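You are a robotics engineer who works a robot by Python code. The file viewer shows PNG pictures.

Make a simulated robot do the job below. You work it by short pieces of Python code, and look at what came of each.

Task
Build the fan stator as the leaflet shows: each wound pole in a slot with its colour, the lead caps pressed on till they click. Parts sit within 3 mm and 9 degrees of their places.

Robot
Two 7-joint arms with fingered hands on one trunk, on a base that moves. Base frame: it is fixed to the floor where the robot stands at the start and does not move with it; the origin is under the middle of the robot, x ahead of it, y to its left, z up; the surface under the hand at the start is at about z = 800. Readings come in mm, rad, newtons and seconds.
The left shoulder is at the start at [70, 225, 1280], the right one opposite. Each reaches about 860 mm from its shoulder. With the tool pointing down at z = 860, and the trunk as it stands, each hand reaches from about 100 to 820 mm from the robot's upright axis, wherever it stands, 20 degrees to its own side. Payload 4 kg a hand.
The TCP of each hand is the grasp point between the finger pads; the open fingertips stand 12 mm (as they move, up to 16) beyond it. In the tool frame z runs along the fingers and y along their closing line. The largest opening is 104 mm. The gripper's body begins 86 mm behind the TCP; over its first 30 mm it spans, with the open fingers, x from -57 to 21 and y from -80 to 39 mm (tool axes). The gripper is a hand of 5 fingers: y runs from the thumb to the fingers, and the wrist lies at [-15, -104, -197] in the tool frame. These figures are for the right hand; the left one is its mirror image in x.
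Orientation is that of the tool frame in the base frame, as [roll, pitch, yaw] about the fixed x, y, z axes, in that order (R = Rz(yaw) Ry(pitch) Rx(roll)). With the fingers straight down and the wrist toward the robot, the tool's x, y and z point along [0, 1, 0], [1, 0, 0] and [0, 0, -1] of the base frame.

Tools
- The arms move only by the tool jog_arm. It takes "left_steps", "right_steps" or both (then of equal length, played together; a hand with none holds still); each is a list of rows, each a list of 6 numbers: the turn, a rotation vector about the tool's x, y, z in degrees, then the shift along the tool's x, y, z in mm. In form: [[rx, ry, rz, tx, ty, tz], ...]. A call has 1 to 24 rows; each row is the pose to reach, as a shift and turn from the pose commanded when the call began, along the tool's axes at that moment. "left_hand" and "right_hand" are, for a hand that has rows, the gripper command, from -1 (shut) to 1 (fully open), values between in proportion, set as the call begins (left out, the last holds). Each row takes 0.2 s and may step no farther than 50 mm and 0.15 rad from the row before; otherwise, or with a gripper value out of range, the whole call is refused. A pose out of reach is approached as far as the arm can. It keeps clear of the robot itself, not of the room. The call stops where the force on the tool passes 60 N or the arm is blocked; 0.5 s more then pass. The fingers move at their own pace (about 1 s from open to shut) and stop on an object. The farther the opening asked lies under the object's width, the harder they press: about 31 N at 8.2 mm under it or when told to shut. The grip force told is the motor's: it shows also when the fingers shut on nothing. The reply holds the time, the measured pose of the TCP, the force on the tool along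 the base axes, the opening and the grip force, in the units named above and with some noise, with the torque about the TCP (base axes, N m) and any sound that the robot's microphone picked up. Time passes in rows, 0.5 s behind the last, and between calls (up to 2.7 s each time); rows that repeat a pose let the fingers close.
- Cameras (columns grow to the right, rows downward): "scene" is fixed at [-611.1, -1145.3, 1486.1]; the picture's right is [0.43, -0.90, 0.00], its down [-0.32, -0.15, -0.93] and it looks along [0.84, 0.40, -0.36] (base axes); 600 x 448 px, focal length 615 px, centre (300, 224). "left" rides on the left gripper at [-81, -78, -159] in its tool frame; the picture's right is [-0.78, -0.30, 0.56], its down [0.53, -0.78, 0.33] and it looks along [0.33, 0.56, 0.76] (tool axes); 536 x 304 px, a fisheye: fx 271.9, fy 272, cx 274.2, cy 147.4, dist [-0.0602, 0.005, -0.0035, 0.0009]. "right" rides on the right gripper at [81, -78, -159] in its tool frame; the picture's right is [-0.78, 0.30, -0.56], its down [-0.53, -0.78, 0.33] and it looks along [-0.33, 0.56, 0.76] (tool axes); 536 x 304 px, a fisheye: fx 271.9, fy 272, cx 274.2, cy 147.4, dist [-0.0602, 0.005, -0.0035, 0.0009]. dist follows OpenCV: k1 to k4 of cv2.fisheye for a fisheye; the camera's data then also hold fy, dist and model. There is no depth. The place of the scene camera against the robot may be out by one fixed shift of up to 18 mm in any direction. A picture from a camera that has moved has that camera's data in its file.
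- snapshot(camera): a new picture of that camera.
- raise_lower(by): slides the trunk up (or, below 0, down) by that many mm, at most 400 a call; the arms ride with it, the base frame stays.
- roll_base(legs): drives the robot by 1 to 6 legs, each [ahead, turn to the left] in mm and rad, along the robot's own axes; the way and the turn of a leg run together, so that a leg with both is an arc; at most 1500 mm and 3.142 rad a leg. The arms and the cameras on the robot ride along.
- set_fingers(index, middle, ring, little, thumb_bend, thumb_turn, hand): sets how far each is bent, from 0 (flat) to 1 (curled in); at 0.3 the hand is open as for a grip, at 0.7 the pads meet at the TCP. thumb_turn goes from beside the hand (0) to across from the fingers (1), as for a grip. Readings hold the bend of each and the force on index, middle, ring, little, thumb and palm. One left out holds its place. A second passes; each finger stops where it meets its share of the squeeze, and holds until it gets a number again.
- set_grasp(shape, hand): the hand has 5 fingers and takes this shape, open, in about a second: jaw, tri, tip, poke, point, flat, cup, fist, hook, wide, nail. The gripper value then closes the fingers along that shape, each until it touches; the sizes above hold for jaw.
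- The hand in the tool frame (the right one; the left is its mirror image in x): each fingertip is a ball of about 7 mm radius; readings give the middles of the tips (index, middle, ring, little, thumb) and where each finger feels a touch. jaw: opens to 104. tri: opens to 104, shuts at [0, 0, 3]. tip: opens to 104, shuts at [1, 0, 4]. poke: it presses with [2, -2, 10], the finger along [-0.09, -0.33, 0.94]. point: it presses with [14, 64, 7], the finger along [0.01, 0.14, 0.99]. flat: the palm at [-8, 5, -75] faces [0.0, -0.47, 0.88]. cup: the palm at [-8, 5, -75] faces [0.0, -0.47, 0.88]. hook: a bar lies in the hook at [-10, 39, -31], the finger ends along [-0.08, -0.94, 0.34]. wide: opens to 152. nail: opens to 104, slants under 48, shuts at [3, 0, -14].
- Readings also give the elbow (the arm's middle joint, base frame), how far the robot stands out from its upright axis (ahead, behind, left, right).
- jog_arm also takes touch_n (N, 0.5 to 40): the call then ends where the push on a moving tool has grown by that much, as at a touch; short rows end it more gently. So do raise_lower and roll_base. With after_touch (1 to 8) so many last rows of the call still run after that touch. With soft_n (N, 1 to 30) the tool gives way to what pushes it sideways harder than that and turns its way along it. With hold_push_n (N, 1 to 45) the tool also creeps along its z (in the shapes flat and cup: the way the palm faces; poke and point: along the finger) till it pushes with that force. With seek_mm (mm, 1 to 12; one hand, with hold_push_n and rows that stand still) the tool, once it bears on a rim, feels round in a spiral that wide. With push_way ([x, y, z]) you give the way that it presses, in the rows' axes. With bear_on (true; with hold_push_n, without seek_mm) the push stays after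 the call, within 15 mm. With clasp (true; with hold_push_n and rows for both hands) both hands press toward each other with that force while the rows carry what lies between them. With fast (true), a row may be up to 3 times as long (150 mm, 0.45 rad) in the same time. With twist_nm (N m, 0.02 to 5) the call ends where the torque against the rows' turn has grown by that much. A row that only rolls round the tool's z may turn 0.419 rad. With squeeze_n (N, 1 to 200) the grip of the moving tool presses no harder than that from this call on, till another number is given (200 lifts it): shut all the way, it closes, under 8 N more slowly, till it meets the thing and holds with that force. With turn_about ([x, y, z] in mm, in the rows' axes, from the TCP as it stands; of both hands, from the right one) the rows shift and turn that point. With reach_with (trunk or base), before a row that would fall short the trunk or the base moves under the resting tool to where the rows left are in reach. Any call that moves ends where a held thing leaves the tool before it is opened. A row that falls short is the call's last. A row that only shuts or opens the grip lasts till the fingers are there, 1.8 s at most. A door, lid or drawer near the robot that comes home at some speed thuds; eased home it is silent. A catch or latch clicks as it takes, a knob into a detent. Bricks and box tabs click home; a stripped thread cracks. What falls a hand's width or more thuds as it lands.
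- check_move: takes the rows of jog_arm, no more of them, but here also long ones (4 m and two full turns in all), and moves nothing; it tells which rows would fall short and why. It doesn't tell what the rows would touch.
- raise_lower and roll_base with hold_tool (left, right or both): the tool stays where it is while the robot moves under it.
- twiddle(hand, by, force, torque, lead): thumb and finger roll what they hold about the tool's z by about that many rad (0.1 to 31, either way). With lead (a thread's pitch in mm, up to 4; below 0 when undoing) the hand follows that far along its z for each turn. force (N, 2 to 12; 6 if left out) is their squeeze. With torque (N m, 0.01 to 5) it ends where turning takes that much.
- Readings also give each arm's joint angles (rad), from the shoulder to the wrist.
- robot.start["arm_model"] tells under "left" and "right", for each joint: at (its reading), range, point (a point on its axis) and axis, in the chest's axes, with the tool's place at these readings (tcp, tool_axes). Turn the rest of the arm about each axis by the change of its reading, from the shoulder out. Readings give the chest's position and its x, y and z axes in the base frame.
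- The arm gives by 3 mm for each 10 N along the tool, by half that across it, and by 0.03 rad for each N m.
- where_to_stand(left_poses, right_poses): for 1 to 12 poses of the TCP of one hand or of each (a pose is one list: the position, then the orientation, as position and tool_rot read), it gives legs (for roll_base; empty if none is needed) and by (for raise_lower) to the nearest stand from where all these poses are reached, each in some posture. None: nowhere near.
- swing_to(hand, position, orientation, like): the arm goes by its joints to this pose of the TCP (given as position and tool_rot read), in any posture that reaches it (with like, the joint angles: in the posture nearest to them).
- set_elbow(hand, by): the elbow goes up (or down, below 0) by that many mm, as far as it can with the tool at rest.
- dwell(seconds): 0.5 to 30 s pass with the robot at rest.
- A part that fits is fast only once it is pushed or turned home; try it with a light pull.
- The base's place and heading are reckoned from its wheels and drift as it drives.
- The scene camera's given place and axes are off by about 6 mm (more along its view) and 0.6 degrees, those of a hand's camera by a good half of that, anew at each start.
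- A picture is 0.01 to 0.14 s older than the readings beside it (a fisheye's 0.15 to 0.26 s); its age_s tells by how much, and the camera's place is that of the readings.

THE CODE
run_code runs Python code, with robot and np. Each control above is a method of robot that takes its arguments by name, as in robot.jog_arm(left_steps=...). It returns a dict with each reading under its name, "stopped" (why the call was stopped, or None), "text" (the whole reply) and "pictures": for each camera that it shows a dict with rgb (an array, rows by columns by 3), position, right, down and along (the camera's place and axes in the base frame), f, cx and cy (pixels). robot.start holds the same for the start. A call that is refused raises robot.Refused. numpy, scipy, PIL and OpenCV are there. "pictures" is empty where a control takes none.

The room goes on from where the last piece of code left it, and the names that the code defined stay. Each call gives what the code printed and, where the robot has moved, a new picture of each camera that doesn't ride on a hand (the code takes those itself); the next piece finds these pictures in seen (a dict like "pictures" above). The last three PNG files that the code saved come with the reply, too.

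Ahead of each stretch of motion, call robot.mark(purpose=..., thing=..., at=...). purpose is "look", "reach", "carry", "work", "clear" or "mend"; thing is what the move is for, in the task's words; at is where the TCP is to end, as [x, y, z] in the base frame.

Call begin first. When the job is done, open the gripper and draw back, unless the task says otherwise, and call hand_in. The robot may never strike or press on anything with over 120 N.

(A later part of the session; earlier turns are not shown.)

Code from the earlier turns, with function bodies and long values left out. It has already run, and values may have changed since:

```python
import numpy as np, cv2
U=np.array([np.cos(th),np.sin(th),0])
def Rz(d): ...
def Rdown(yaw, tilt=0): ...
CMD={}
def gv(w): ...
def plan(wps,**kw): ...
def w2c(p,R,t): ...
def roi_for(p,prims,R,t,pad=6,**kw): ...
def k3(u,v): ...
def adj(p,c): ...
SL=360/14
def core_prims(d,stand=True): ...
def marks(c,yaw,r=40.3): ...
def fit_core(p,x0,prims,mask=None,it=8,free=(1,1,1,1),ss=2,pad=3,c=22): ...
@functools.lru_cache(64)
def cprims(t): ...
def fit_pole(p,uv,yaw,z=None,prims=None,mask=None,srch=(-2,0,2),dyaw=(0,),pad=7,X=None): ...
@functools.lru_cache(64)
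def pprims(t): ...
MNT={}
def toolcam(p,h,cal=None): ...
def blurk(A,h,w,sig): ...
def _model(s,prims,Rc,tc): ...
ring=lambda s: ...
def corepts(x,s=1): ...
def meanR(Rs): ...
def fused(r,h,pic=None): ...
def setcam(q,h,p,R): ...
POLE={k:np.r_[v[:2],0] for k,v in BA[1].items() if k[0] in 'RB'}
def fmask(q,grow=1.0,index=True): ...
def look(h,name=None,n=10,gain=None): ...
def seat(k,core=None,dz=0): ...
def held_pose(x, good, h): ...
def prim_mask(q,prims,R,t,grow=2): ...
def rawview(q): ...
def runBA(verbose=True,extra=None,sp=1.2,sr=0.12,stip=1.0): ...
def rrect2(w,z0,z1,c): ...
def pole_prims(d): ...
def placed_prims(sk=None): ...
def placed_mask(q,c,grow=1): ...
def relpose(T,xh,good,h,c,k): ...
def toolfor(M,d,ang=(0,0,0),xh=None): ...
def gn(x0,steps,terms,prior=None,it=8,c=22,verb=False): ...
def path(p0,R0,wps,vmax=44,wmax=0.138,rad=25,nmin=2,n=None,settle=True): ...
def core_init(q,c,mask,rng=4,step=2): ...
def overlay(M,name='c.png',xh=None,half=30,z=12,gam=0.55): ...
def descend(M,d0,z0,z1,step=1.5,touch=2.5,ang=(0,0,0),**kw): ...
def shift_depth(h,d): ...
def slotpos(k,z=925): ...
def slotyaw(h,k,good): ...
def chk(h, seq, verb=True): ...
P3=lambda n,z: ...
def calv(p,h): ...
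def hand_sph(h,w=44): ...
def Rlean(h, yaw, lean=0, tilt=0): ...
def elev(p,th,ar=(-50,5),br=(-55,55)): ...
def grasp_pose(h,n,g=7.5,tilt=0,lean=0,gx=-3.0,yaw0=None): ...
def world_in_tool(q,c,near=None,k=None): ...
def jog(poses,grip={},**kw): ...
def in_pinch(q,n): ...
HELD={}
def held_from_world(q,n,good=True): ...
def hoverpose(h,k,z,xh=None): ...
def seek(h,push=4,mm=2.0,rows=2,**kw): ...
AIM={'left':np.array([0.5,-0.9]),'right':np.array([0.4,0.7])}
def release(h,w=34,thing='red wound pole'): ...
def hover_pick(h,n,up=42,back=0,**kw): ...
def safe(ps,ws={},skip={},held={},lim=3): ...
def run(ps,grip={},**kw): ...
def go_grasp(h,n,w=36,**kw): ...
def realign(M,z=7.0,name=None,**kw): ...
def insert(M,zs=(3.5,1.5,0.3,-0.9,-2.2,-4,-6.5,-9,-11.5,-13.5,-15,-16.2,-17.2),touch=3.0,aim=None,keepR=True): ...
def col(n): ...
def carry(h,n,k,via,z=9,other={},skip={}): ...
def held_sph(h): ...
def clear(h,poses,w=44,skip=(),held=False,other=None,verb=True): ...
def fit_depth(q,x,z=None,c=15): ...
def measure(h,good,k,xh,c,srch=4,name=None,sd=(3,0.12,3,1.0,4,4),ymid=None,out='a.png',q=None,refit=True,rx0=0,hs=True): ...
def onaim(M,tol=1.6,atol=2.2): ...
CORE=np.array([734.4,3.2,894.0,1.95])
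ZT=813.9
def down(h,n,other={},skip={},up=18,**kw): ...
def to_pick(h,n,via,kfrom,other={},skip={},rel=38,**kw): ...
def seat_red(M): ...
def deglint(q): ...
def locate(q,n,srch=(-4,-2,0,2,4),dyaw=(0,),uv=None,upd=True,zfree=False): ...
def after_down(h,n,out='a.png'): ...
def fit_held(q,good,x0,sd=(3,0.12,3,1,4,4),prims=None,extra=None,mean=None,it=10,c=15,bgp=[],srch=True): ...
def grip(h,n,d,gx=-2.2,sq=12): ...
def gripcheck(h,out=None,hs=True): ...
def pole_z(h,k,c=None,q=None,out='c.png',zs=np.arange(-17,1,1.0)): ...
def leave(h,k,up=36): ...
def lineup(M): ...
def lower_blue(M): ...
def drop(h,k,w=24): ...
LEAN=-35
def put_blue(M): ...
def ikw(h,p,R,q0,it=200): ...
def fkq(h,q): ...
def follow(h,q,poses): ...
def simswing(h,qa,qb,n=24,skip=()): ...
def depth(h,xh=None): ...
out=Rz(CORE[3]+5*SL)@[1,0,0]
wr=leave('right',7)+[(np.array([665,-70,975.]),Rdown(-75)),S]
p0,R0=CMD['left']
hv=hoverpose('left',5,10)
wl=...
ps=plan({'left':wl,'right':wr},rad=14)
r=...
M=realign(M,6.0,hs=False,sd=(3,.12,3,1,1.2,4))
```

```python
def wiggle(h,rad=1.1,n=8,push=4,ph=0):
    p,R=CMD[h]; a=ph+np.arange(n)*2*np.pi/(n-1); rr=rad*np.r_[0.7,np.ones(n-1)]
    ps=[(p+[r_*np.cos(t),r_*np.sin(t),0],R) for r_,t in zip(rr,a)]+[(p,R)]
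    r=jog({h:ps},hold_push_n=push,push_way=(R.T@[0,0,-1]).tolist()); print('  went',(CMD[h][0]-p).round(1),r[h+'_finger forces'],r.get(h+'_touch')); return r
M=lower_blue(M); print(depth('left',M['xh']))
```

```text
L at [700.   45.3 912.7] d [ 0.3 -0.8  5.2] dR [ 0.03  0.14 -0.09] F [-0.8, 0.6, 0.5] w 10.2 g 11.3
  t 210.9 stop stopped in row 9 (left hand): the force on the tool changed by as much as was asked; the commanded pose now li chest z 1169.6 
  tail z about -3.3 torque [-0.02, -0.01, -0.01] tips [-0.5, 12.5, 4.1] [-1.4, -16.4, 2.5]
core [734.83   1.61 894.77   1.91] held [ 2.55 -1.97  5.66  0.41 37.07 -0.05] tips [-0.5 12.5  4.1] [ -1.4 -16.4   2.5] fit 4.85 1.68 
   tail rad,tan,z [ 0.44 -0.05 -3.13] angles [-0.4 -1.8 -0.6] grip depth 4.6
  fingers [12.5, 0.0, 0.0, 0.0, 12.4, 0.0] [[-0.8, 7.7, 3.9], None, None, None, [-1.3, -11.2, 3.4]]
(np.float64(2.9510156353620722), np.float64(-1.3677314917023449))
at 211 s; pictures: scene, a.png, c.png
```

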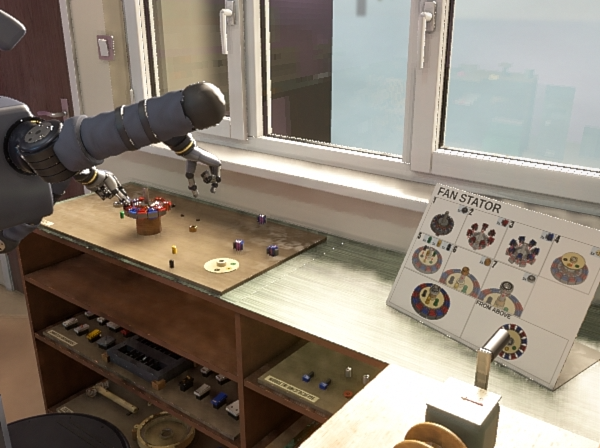

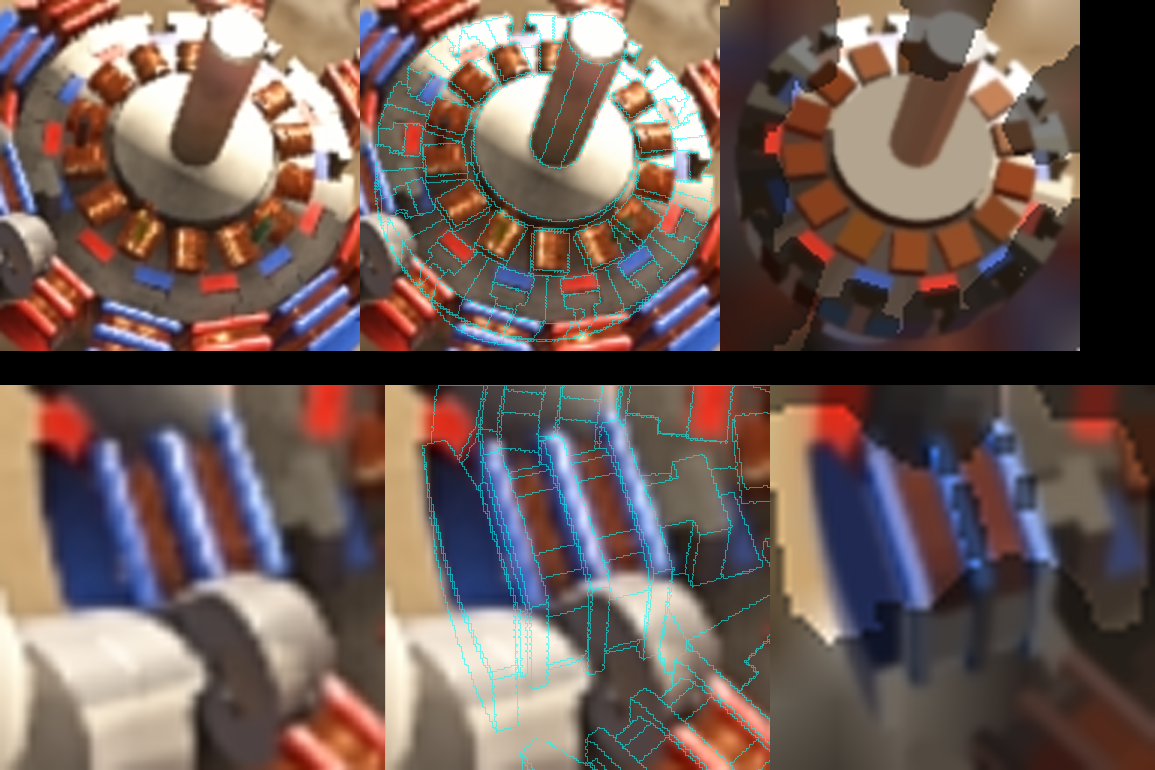

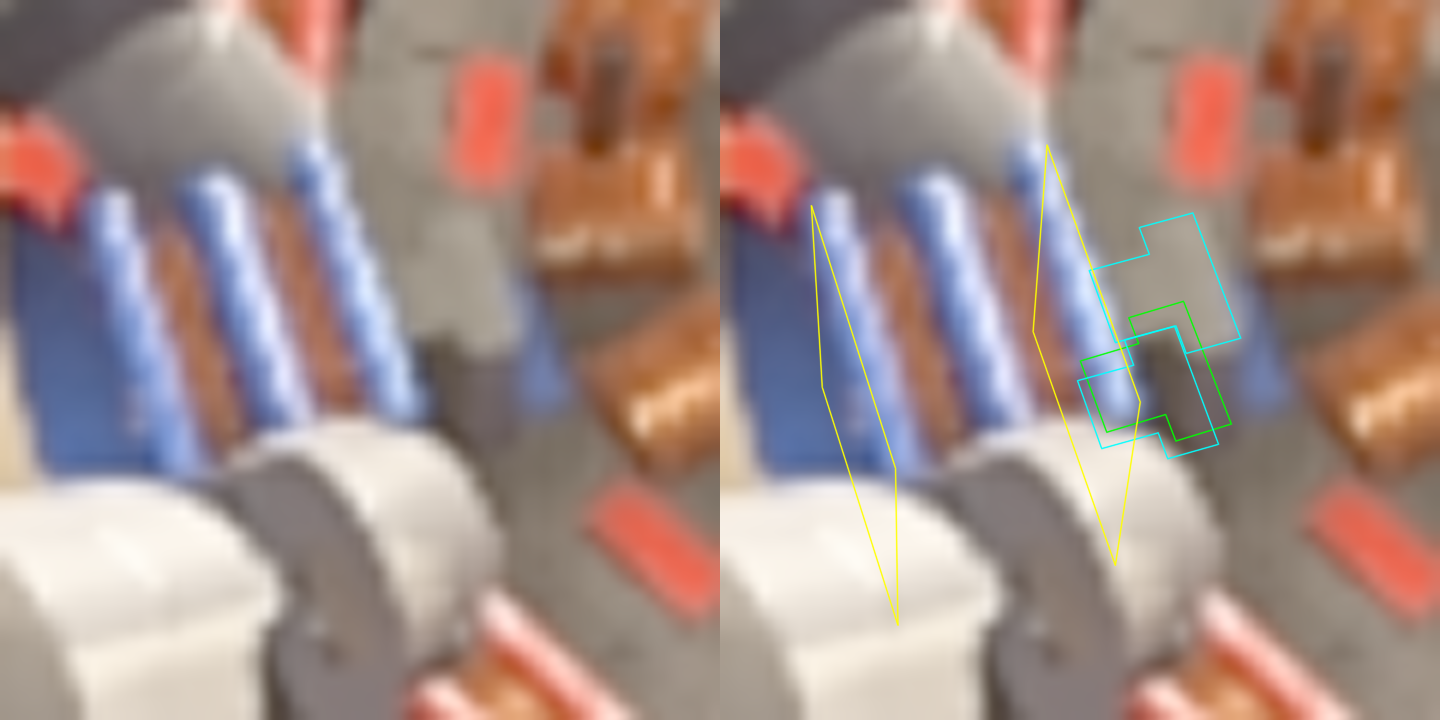

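```python
robot.mark(purpose='work',thing='blue wound pole',at=(CMD['left'][0]-[0,0,2]).round(1).tolist())
r=wiggle('left',0.8,6,4); print(r['left_fingertips'][0],r['left_fingertips'][4])
M=measure('left',True,5,M['xh'],M['c'],srch=2,rx0=M['xh'][3],hs=False); overlay(M)
```

```text
L at [698.9  45.6 911.5] d [-0.9 -0.1 -0.9] dR [-0.23 -0.07  0.16] F [-0.7, 1.4, 3.4] w 10.2 g 12.2
  t 212.4 stop None chest z 1169.6 
  went [-0.9 -0.1 -0.9] [13.0, 0.0, 0.0, 0.1, 14.0, 0.0] [[-1.0, 8.1, 4.3], None, None, None, [-0.1, -12.4, 4.4]]
[-0.5, 12.5, 4.1] [-1.4, -16.4, 2.5]
core [734.91   1.57 894.32   1.86] held [ 1.98 -1.98  4.84  0.48 36.74 -1.82] tips [-0.5 12.5  4.1] [ -1.4 -16.4   2.5] fit 4.76 1.59 
   tail rad,tan,z [ 1.07  0.34 -2.54] angles [ 0.3 -1.2  1.3] grip depth 5.4
at 212 s; pictures: scene, a.png, c.png
```

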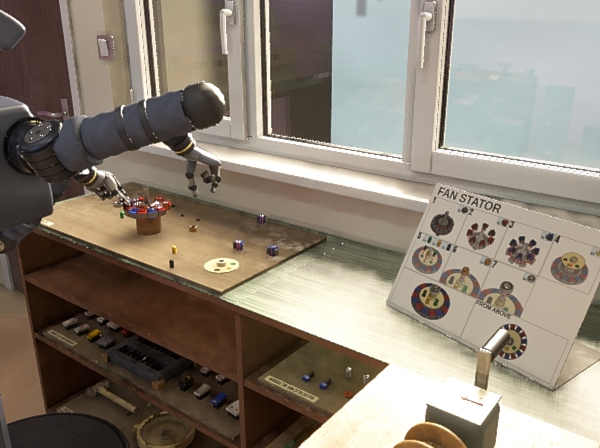

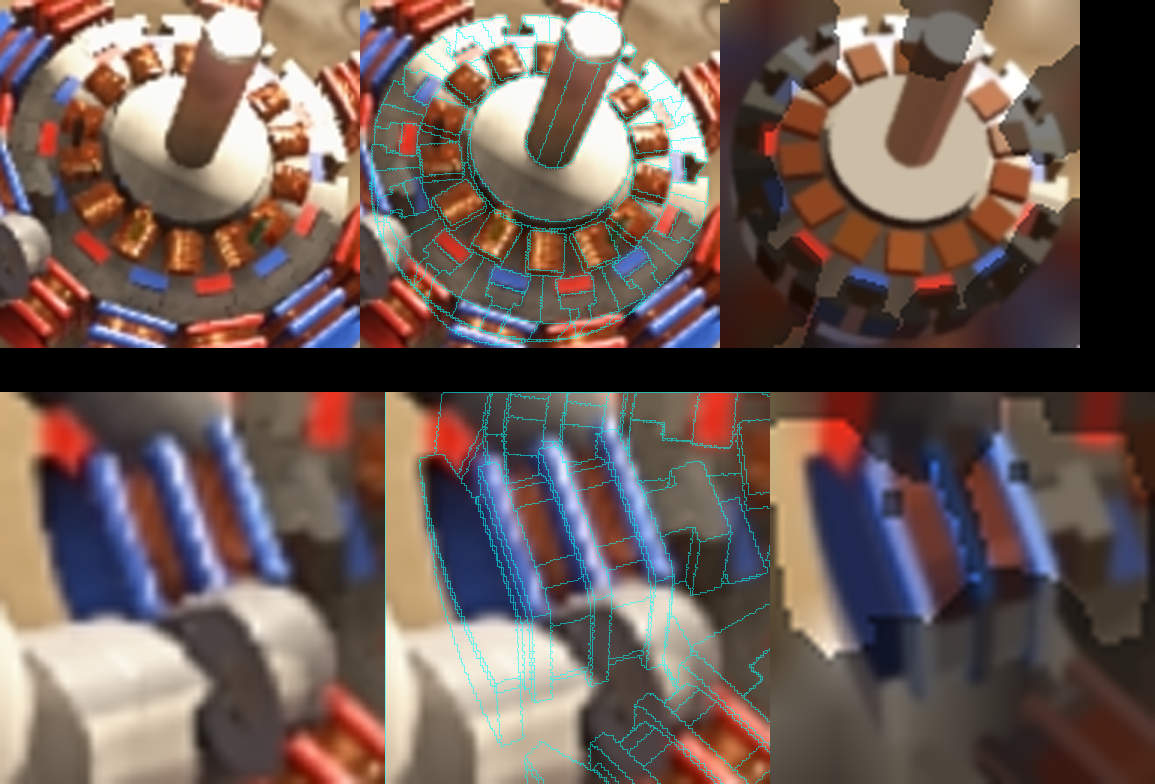

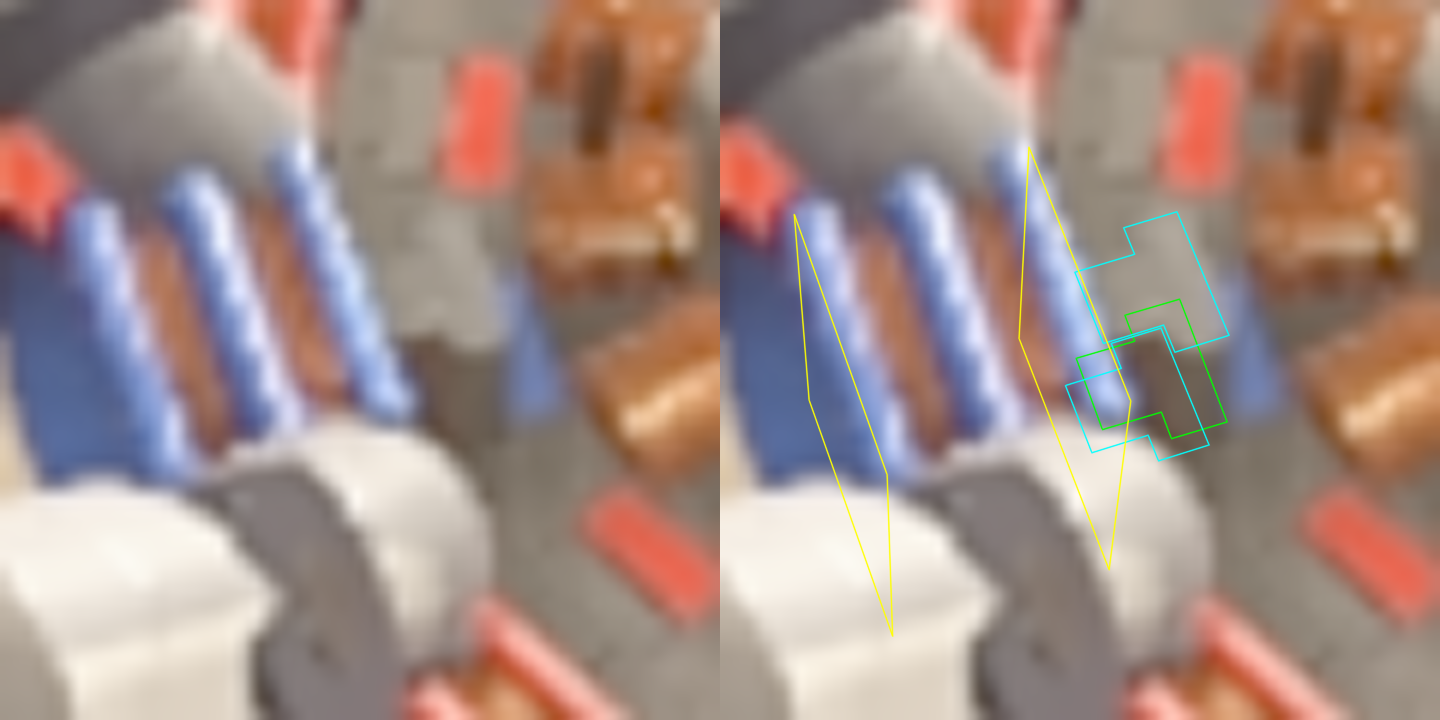

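```python
q=look('left',n=30); M3=dict(M); M3['q']=dict(M['q']); a=q['rgb']; M3['q']['rgb']=np.clip((a-15)*2.6,0,255); overlay(M3,half=14,z=24,gam=0.9)
```

```text
at 212 s; pictures: c.png
```

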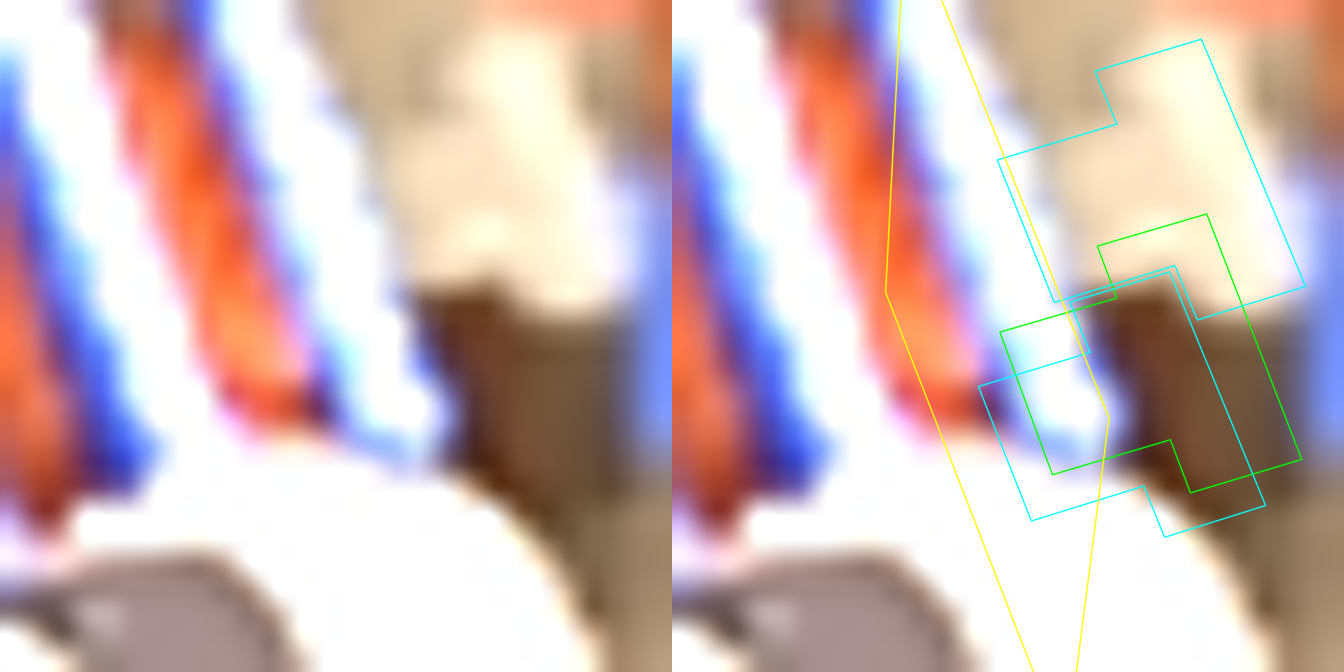

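```python
p,R=CMD['left']; out=Rz(CORE[3]+5*SL)@[1,0,0]; p_in=p.copy()
robot.mark(purpose='work',thing='blue wound pole',at=(p+2*out).round(1).tolist())
r=jog({'left':[(p+1.1*out,R),(p+2.2*out,R),(p+2.2*out,R),(p+2.2*out,R)]},touch_n=5)
F=np.array(r.get('left_mean force',r['left_contact_force'])); print('radial F',F@out, r['left_finger forces'],r.get('left_touch'),r['left_fingertips'][0],r['left_fingertips'][4])
M=measure('left',True,5,M['xh'],M['c'],srch=2,rx0=M['xh'][3],hs=False); overlay(M)
```

```text
L at [697.9  47.2 911.9] d [ 0.3 -0.3  0.4] dR [-0.11 -0.01 -0.01] F [1.09, 0.51, 2.68] w 10.2 g 12.1
  t 213.4 stop None chest z 1169.6 
radial F -0.3205251696294451 [12.9, 0.1, 0.1, 0.0, 14.9, 0.0] [[-0.8, 8.0, 4.1], None, None, None, [0.5, -12.5, 4.9]] [-0.5, 12.5, 4.1] [-2.6, -15.8, 3.0]
core [734.77   2.07 894.12   1.8 ] held [ 1.94 -1.69  5.51  0.49 35.58 -3.19] tips [-0.5 12.5  4.1] [ -2.6 -15.8   3. ] fit 4.64 1.56 
   tail rad,tan,z [ 2.03  0.11 -2.64] angles [ 0.7 -0.   2.6] grip depth 5.0
at 213 s; pictures: scene, a.png, c.png
```

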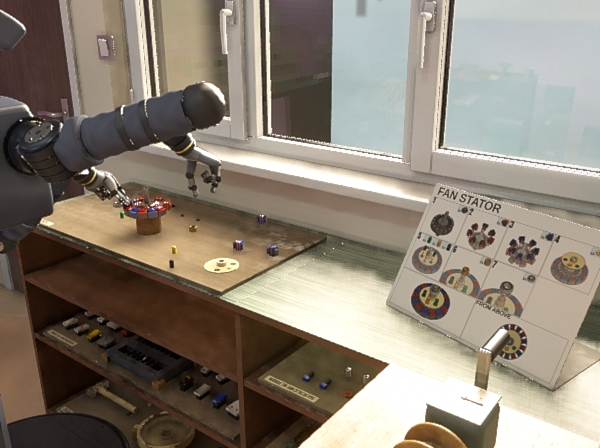

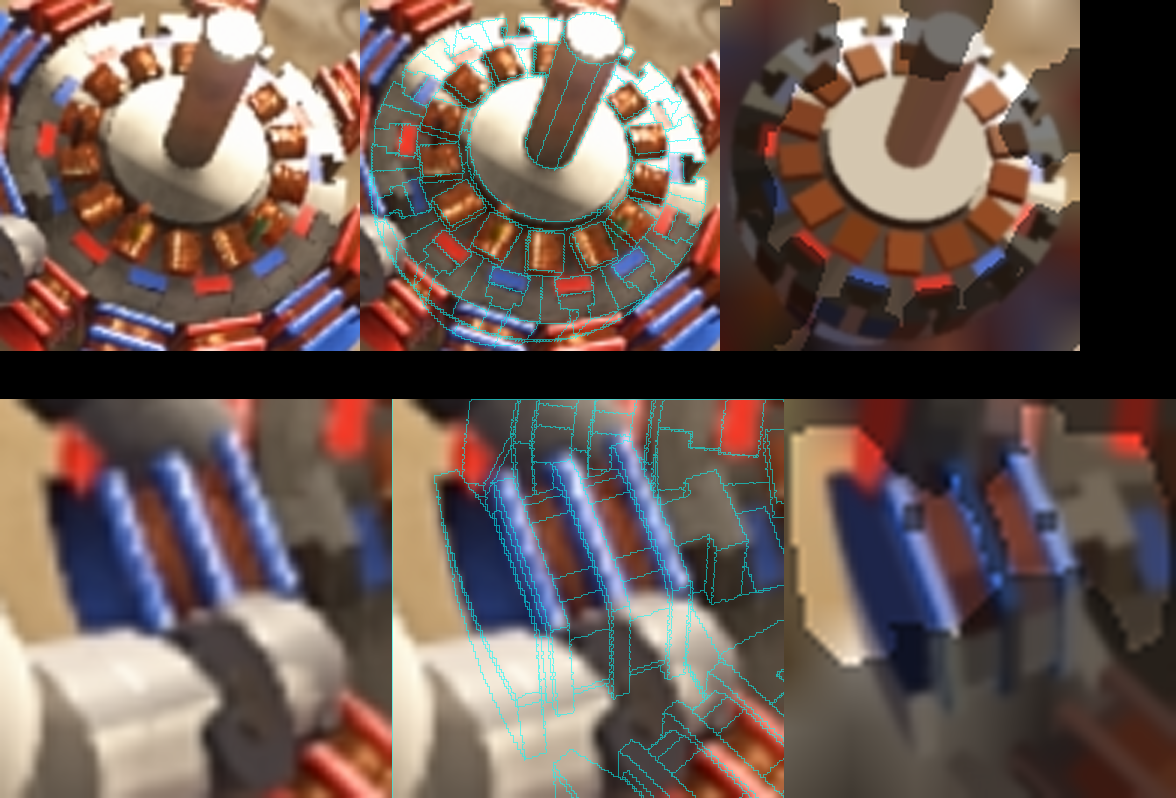

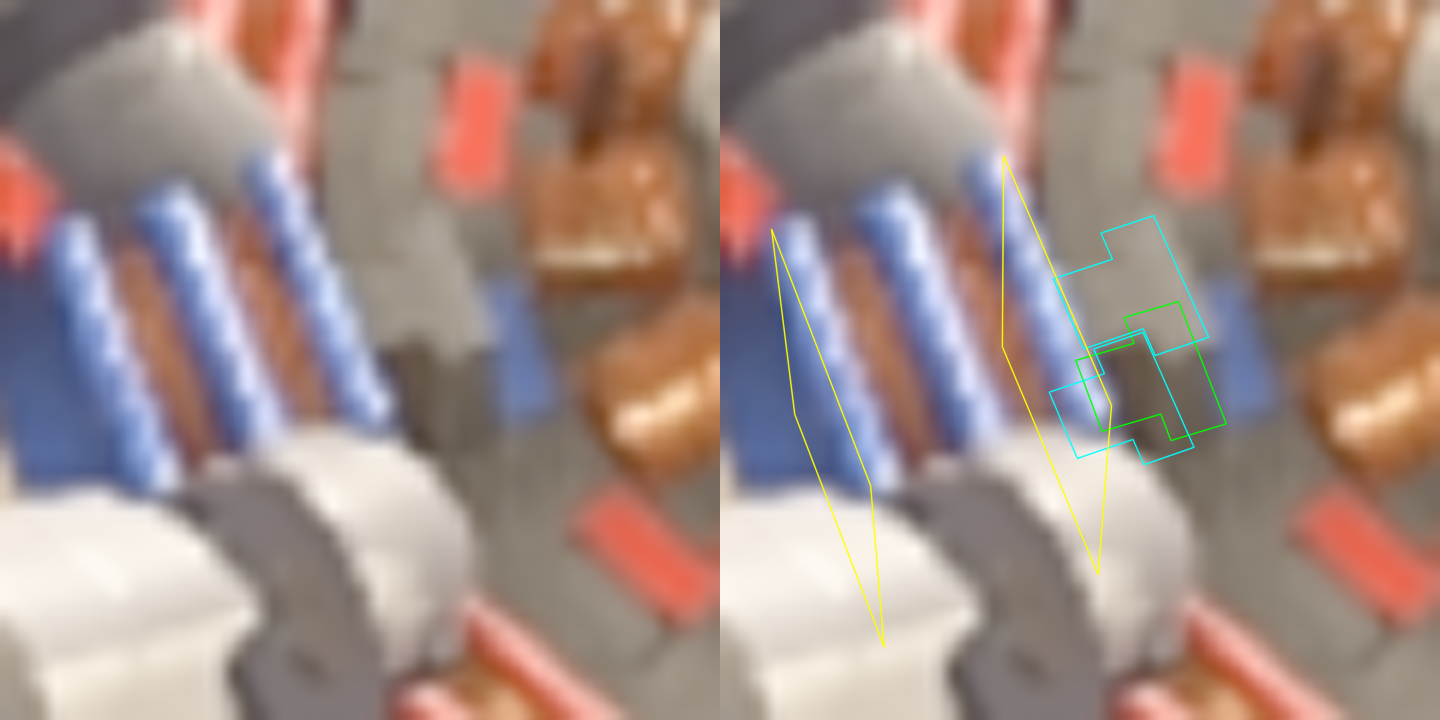

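```python
p,R=CMD['left']; z0=M['d'][2]; p1=p-1.8*out
robot.mark(purpose='work',thing='blue wound pole',at=(p1-[0,0,3]).round(1).tolist())
r=jog({'left':[(p1,R),(p1-[0,0,1.2],R),(p1-[0,0,2.4],R),(p1-[0,0,3.2],R),(p1-[0,0,3.2],R),(p1-[0,0,3.2],R)]})
print(r['left_finger forces'],r.get('left_touch'),r['left_fingertips'][0],r['left_fingertips'][4]); cmd=CMD['left']
M=measure('left',True,5,M['xh'],M['c'],srch=2,rx0=M['xh'][3],hs=False); overlay(M); CMD['left']=cmd
```

```text
L at [698.6  46.6 910.6] d [-0.2  0.5  2.4] dR [-0.25 -0.09  0.01] F [-1.67, 1.39, 9.0] w 10.4 g 12.5
  t 214.7 stop None chest z 1168.2 
[13.4, 0.0, 0.1, 0.1, 18.3, 0.0] [[-1.6, 7.7, 4.1], None, None, None, [-0.1, -13.5, 5.7]] [-0.5, 12.5, 4.1] [-1.4, -16.3, 2.4]
core [734.5    1.66 892.36   1.94] held [ 1.76 -1.93  4.7   0.59 35.39 -2.98] tips [-0.5 12.5  4.1] [ -1.4 -16.3   2.4] fit 4.63 1.57 
   tail rad,tan,z [ 0.84 -0.19 -2.68] angles [0.8 0.3 2.2] grip depth 5.5
at 215 s; pictures: scene, a.png, c.png
```

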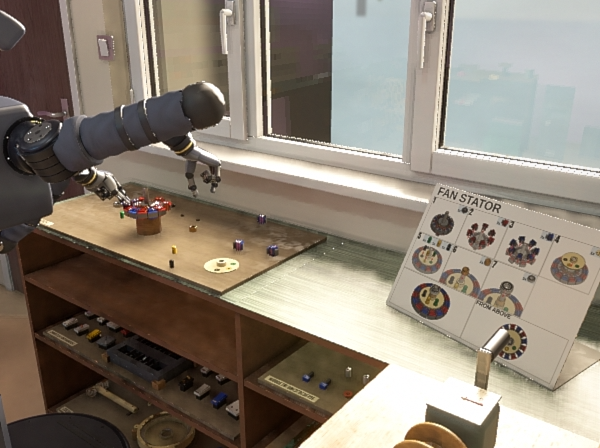

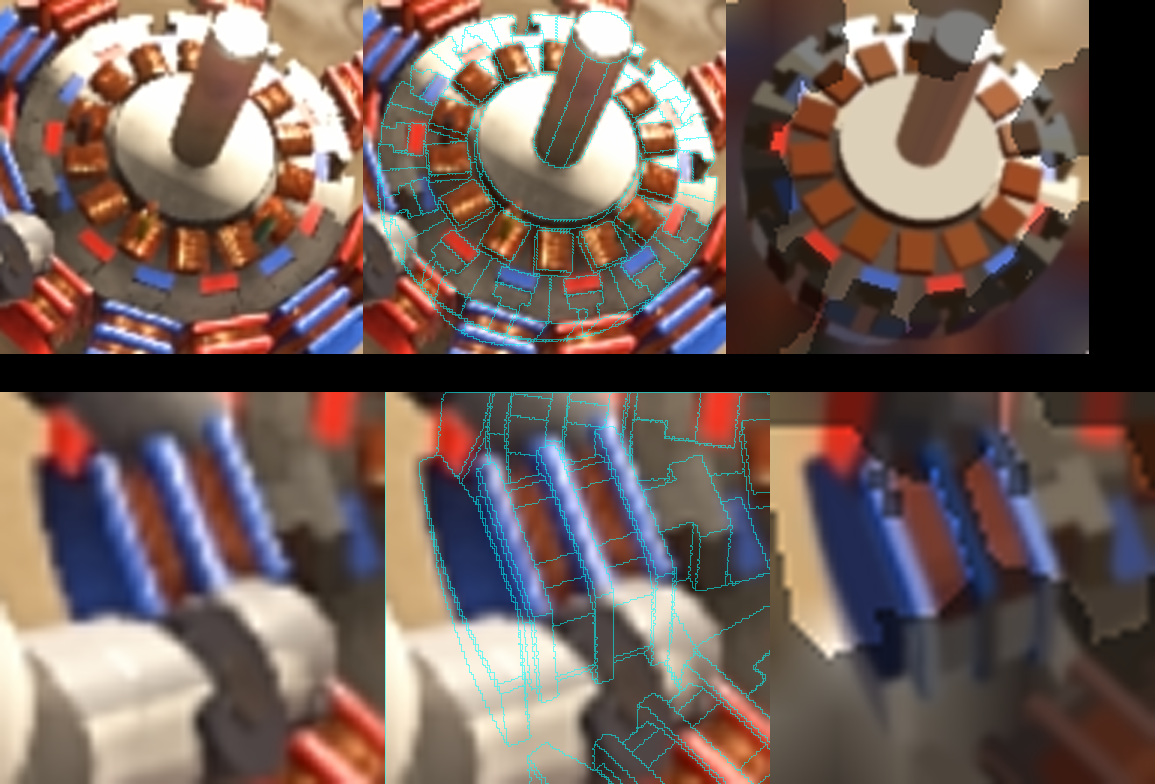

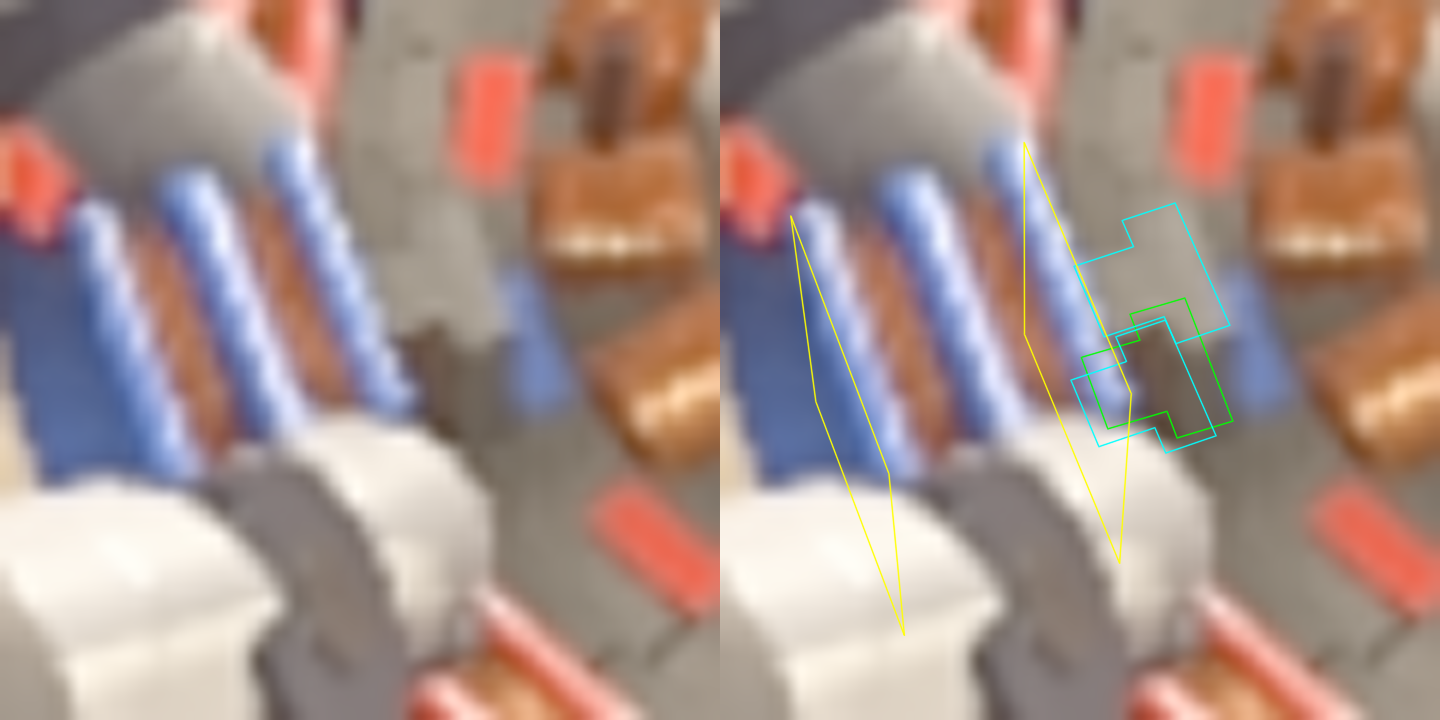

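```python
p,R=M['q']['T']; c=M['c']; A_=Rz(c[3]+5*SL); tips=np.array(r['left_fingertips']); Rh,th=held_pose(M['xh'],True,'left')
for i in (0,4): print('tip in slot frame',(A_.T@(p+R@tips[i]-c[:3])).round(1),'in pole frame',(Rh.T@(tips[i]-th)).round(1))
q=look('left',n=30); q['T']=M['q']['T']; setcam(q,'left',*q['T'])
for ym in (-4.5,-3.7,-2.9,-2.1,-1.3,-0.5,0.3):
    x0=M['xh'].copy(); ray_=x0[:3]-MNT['left'][0]; x0[:3]+=ray_*(ym-x0[1])/ray_[1]
    x2,f2,rh,C=fit_held(q,True,x0,sd=(3,.05,3,1,2,4),mean=x0,bgp=world_in_tool(q,c),srch=False)
    print(ym,x2.round(2),round(f2/rh.m.sum(),3),relpose(q['T'],x2,True,'left',c,5)[0].round(2))
```

```text
tip in slot frame [ 54.4 -14.3  13.5] in pole frame [ -2.1 -14.3  21.2]
tip in slot frame [54.8 14.6 15.1] in pole frame [-0.6 14.5 22.3]
-4.5 [-0.85 -4.5   0.14  0.98 34.08 -2.26] 1.504 [1.08 2.66 2.84]
-3.7 [-0.04 -3.7   1.48  1.1  34.36 -2.65] 1.495 [1.01 1.82 1.22]
-2.9 [ 0.75 -2.9   2.88  0.67 34.9  -2.55] 1.49 [ 0.97  0.9  -0.49]
-2.1 [ 1.58 -2.1   4.36  0.78 35.39 -2.93] 1.549 [ 0.89  0.05 -2.29]
-1.3 [ 2.33 -1.31  5.81  0.64 35.41 -3.  ] 1.608 [ 0.66 -0.81 -3.9 ]
-0.5 [ 3.01 -0.5   6.97  0.39 35.52 -3.28] 1.615 [ 0.56 -1.75 -5.26]
0.3 [ 3.86  0.3   8.66  0.52 35.09 -3.46] 1.741 [ 0.15 -2.55 -7.01]
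at 215 s; pictures: none, as the robot has not moved
```

```python
p,R=CMD['left']; tn=Rz(CORE[3]+5*SL)@[0,1,0]; p2=p+[0,0,3.9]-0.4*out; Mb=M
robot.mark(purpose='work',thing='blue wound pole',at=(p2-2.4*tn).round(1).tolist())
r=jog({'left':[(p2,R),(p2-1.2*tn,R),(p2-2.4*tn,R),(p2-2.4*tn,R),(p2-2.4*tn,R)]})
F=np.array(r.get('left_mean force',r['left_contact_force'])); print('F rad,tan',F@out,F@tn, r['left_finger forces'],r.get('left_touch'),r['left_fingertips'][0],r['left_fingertips'][4])
M=measure('left',True,5,M['xh'],M['c'],srch=2,rx0=M['xh'][3],hs=False); overlay(M)
for m in (Mb,M): print('tool in slot frame',(A_.T@(m['q']['T'][0]-m['c'][:3])).round(2))
```

```text
L at [699.8  47.3 911.7] d [-1.1 -0.1 -0.4] dR [-0.02  0.07 -0.11] F [-1.53, -0.2, 2.97] w 10.5 g 12.2
  t 215.8 stop None chest z 1169.7 
F rad,tan 0.8420579590407063 1.2929958985303087 [12.2, 0.0, 0.0, 0.0, 15.8, 0.0] [[-0.8, 8.8, 4.1], None, None, None, [1.0, -12.9, 4.9]] [-0.5, 12.5, 4.1] [-1.4, -16.3, 2.4]
core [735.87   2.22 893.98   1.97] held [ 2.07 -1.91  4.88  0.54 36.88 -1.49] tips [-0.5 12.5  4.1] [ -1.4 -16.3   2.4] fit 4.9 1.57 
   tail rad,tan,z [ 1.32 -0.79 -1.92] angles [ 0.3 -1.4  0.7] grip depth 5.3
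tool in slot frame [57.24 -1.74 16.42]
tool in slot frame [57.14 -2.53 17.9 ]
at 216 s; pictures: scene, a.png, c.png
```

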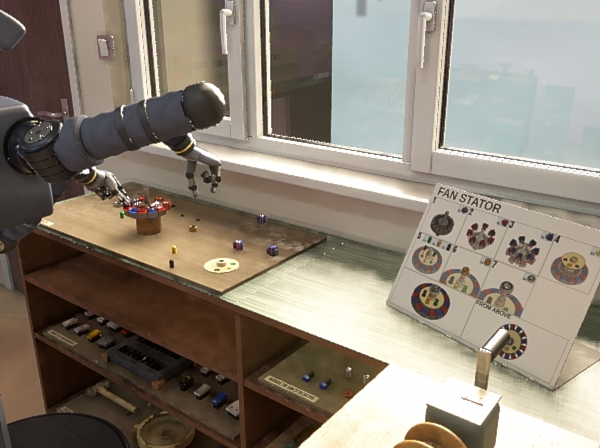

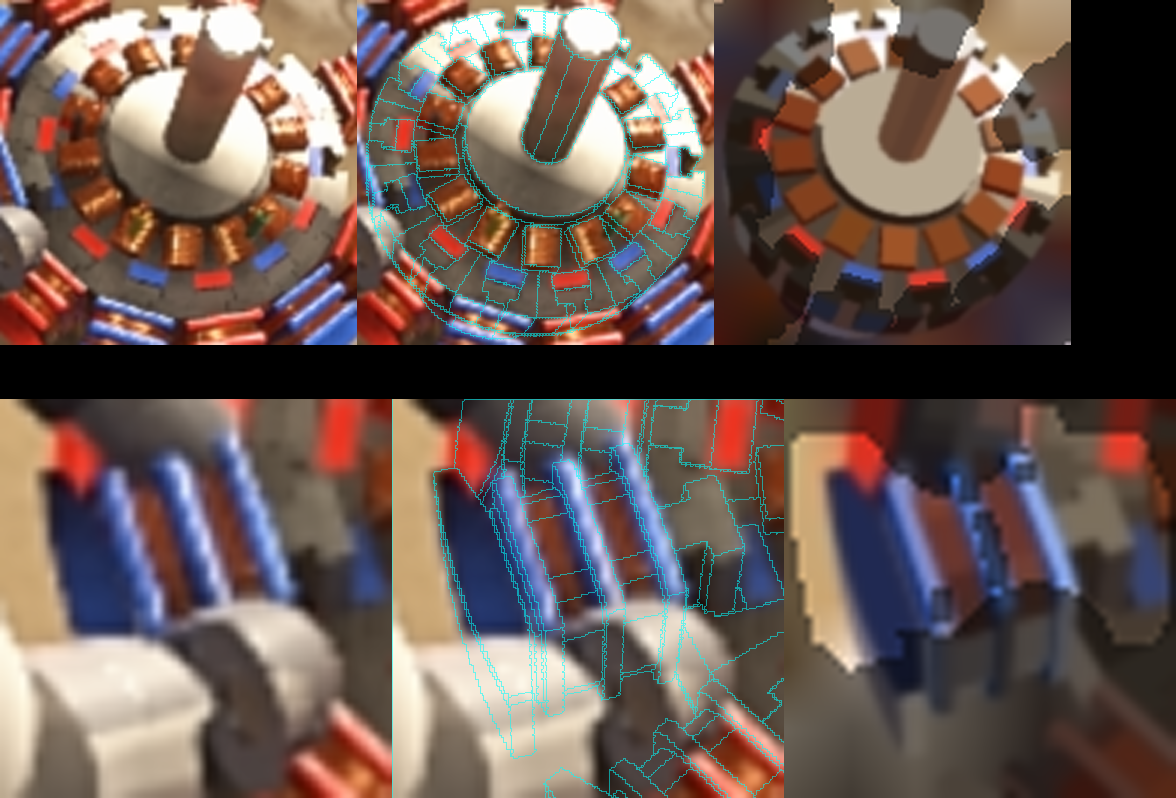

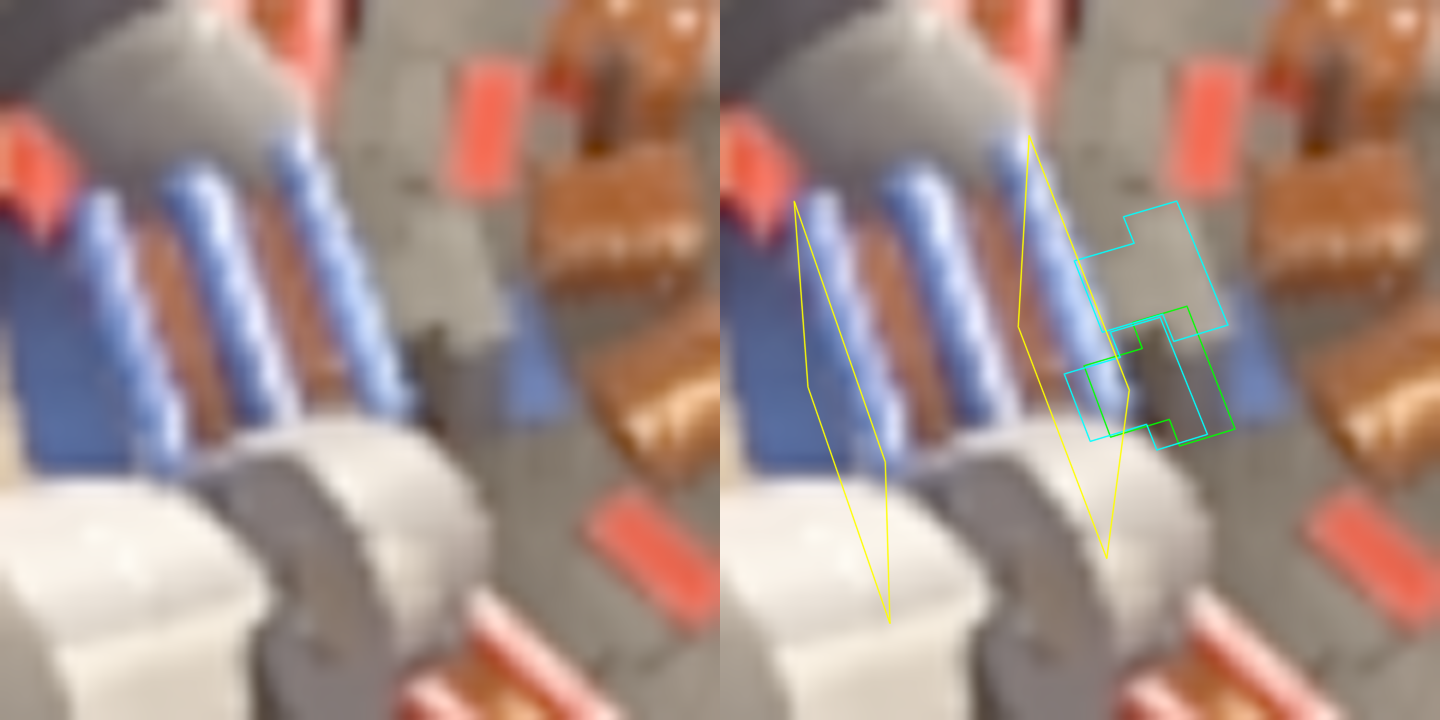

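```python
h='left'; p0,R0=CMD[h]; HELD[h]=M['xh'].copy(); HELD[h][3:]=[0.5,36,-1.5]
Rh,th=held_pose(HELD[h],True,h); Rw=Rz(CORE[3]+5*SL); Rv=Rw@Rh.T
spot=np.array([665,135,ZT])-Rv@th; print(spot)
ps=plan({h:[(p0+[0,0,14],R0),(p0+25*out+[0,0,20],R0),(np.r_[spot[:2],915]-12*out,Rv),(spot+[0,0,35],Rv),(spot+[0,0,7],Rv)]},rad=8,vmax=36)
if safe(ps[h] and {h:ps[h][1:]},held={h:True},skip={h:(4,6)}):
    robot.mark(purpose='mend',thing='blue wound pole',at=spot.round(1).tolist())
    r=run(ps); p,R=CMD[h]
    r=jog({h:[(np.r_[p[:2],spot[2]+z],R) for z in (4.5,2.8,1.3,-0.2,-1.7,-3.2,-4.7,-6)]},touch_n=2.5)
    q=look(h); POLE['B2']=np.r_[(q['T'][0]+q['T'][1]@th)[:2],CORE[3]+5*SL]
    d,roi=after_down(h,'B2','a.png'); print(r['left_fingertips'][0],r['left_fingertips'][4])
```

```text
[665.65891824 137.08430379 838.09510552]
6 rows; left hand would fall short: row 2, 3 (row 2: joint 4 at its end (1 is at the shoulder); short by 13.0 mm and 0.0 rad; another posture of the arm reaches the last pose; with reach_with the robot looks for a place from which the rows are in reach)
left clearance {'core': (11.0, 0, 24)}
at 216 s; pictures: scene
```

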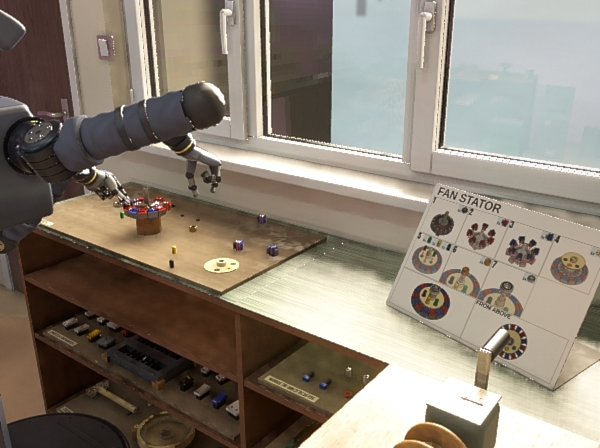

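```python
spot=np.array([718,128,ZT])-Rv@th; print(spot)
ps=plan({h:[(p0+[0,0,14],R0),(p0+[4,22,20],R0),(np.r_[spot[:2],912]-[0,8,0],Rv),(spot+[0,0,35],Rv),(spot+[0,0,7],Rv)]},rad=8,vmax=36)
if safe({h:ps[h][1:]},held={h:True},skip={h:(4,6)}):
    robot.mark(purpose='mend',thing='blue wound pole',at=spot.round(1).tolist())
    r=run(ps); p,R=CMD[h]
    r=jog({h:[(np.r_[p[:2],spot[2]+z],R) for z in (4.5,2.8,1.3,-0.2,-1.7,-3.2,-4.7,-6)]},touch_n=2.5)
    q=look(h); POLE['B2']=np.r_[(q['T'][0]+q['T'][1]@th)[:2],CORE[3]+5*SL]
    d,roi=after_down(h,'B2','a.png'); print(r['left_fingertips'][0],r['left_fingertips'][4])
```

```text
[718.65891824 130.08430379 838.09510552]
6 rows; every row is in reach
left clearance {'core': (5.7, 0, 24)}
L at [719.2 131.3 843.7] d [ 0.6  1.2 -1.4] dR [ 0.19 -0.01  0.31] F [-0.2, 0.0, -0.8] w 10.5 g 11.7
  t 217.7 stop None chest z 1169.3 
L at [719.4 130.7 835.6] d [0.7 0.7 3.5] dR [ 0.18 -0.05  0.32] F [-0.4, 0.1, 0.7] w 10.8 g 12.3
  t 219.7 stop stopped in row 8 (left hand): the force on the tool changed by as much as was asked; the commanded pose now li chest z 1169.2 
B2 [717.6 127.7 130.6] moved [-1.1 -1.1  0.1] fit 1.17
  pinch at pole x -1.7 y -1.7, 6.9 under its top; yaw off -1.0
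[-0.5, 12.5, 4.1] [-0.7, -16.1, 2.8]
at 220 s; pictures: scene, a.png
```

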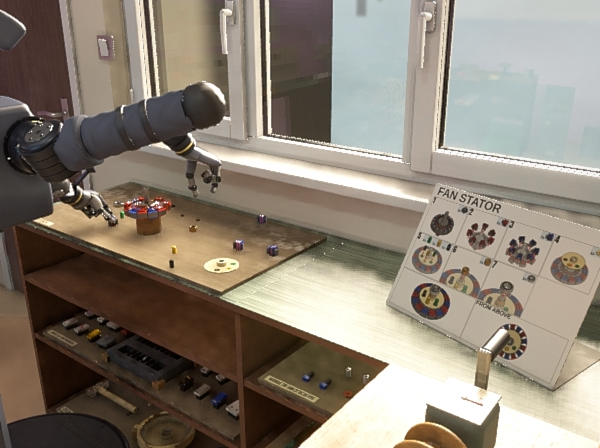

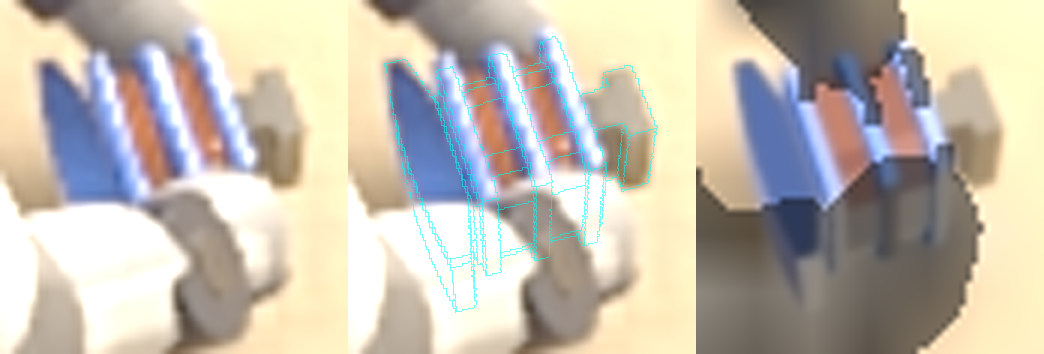

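```python
p,R=CMD[h]; tips=np.array(r['left_fingertips']); P=p+R@((tips[0]+tips[4])/2); Rn=Rdown(POLE['B2'][2]-90)
Pn=P+[0,0,2.3]+Rz(POLE['B2'][2])@[-0.7,0,0]; pn=Pn-Rn@np.array([-0.6,-1.6,3.6])
robot.mark(purpose='mend',thing='blue wound pole',at=pn.round(1).tolist())
r=jog({h:[(p,R)]},grip={h:gv(28)})
ps=plan({h:[(pn,Rn)]}); print(safe(ps,skip={h:('B2',)}))
r=run(ps); d,roi=after_down(h,'B2','a.png')
```

```text
L at [718.6 131.8 835.1] d [-0.8  1.  -0.5] dR [-0.05 -0.03  0.07] F [0.17, -0.03, 0.31] w 26.2 g 0.1
  t 221.2 stop None chest z 1169.3 
7 rows; every row is in reach
left clearance {'table': (11.9, 0, 15)}
True
L at [719.6 129.2 840.2] d [-1.3  0.4  1.2] dR [ 0.12  0.04 -0.44] F [-0.6, 0.8, 0.4] w 25.4 g 0.1
  t 222.9 stop None chest z 1169.3 
B2 [719.  126.9 128.2] moved [ 1.4 -0.8 -2.4] fit 1.36
  pinch at pole x -0.3 y -0.9, 4.6 under its top; yaw off 2.1
at 223 s; pictures: scene, a.png
```

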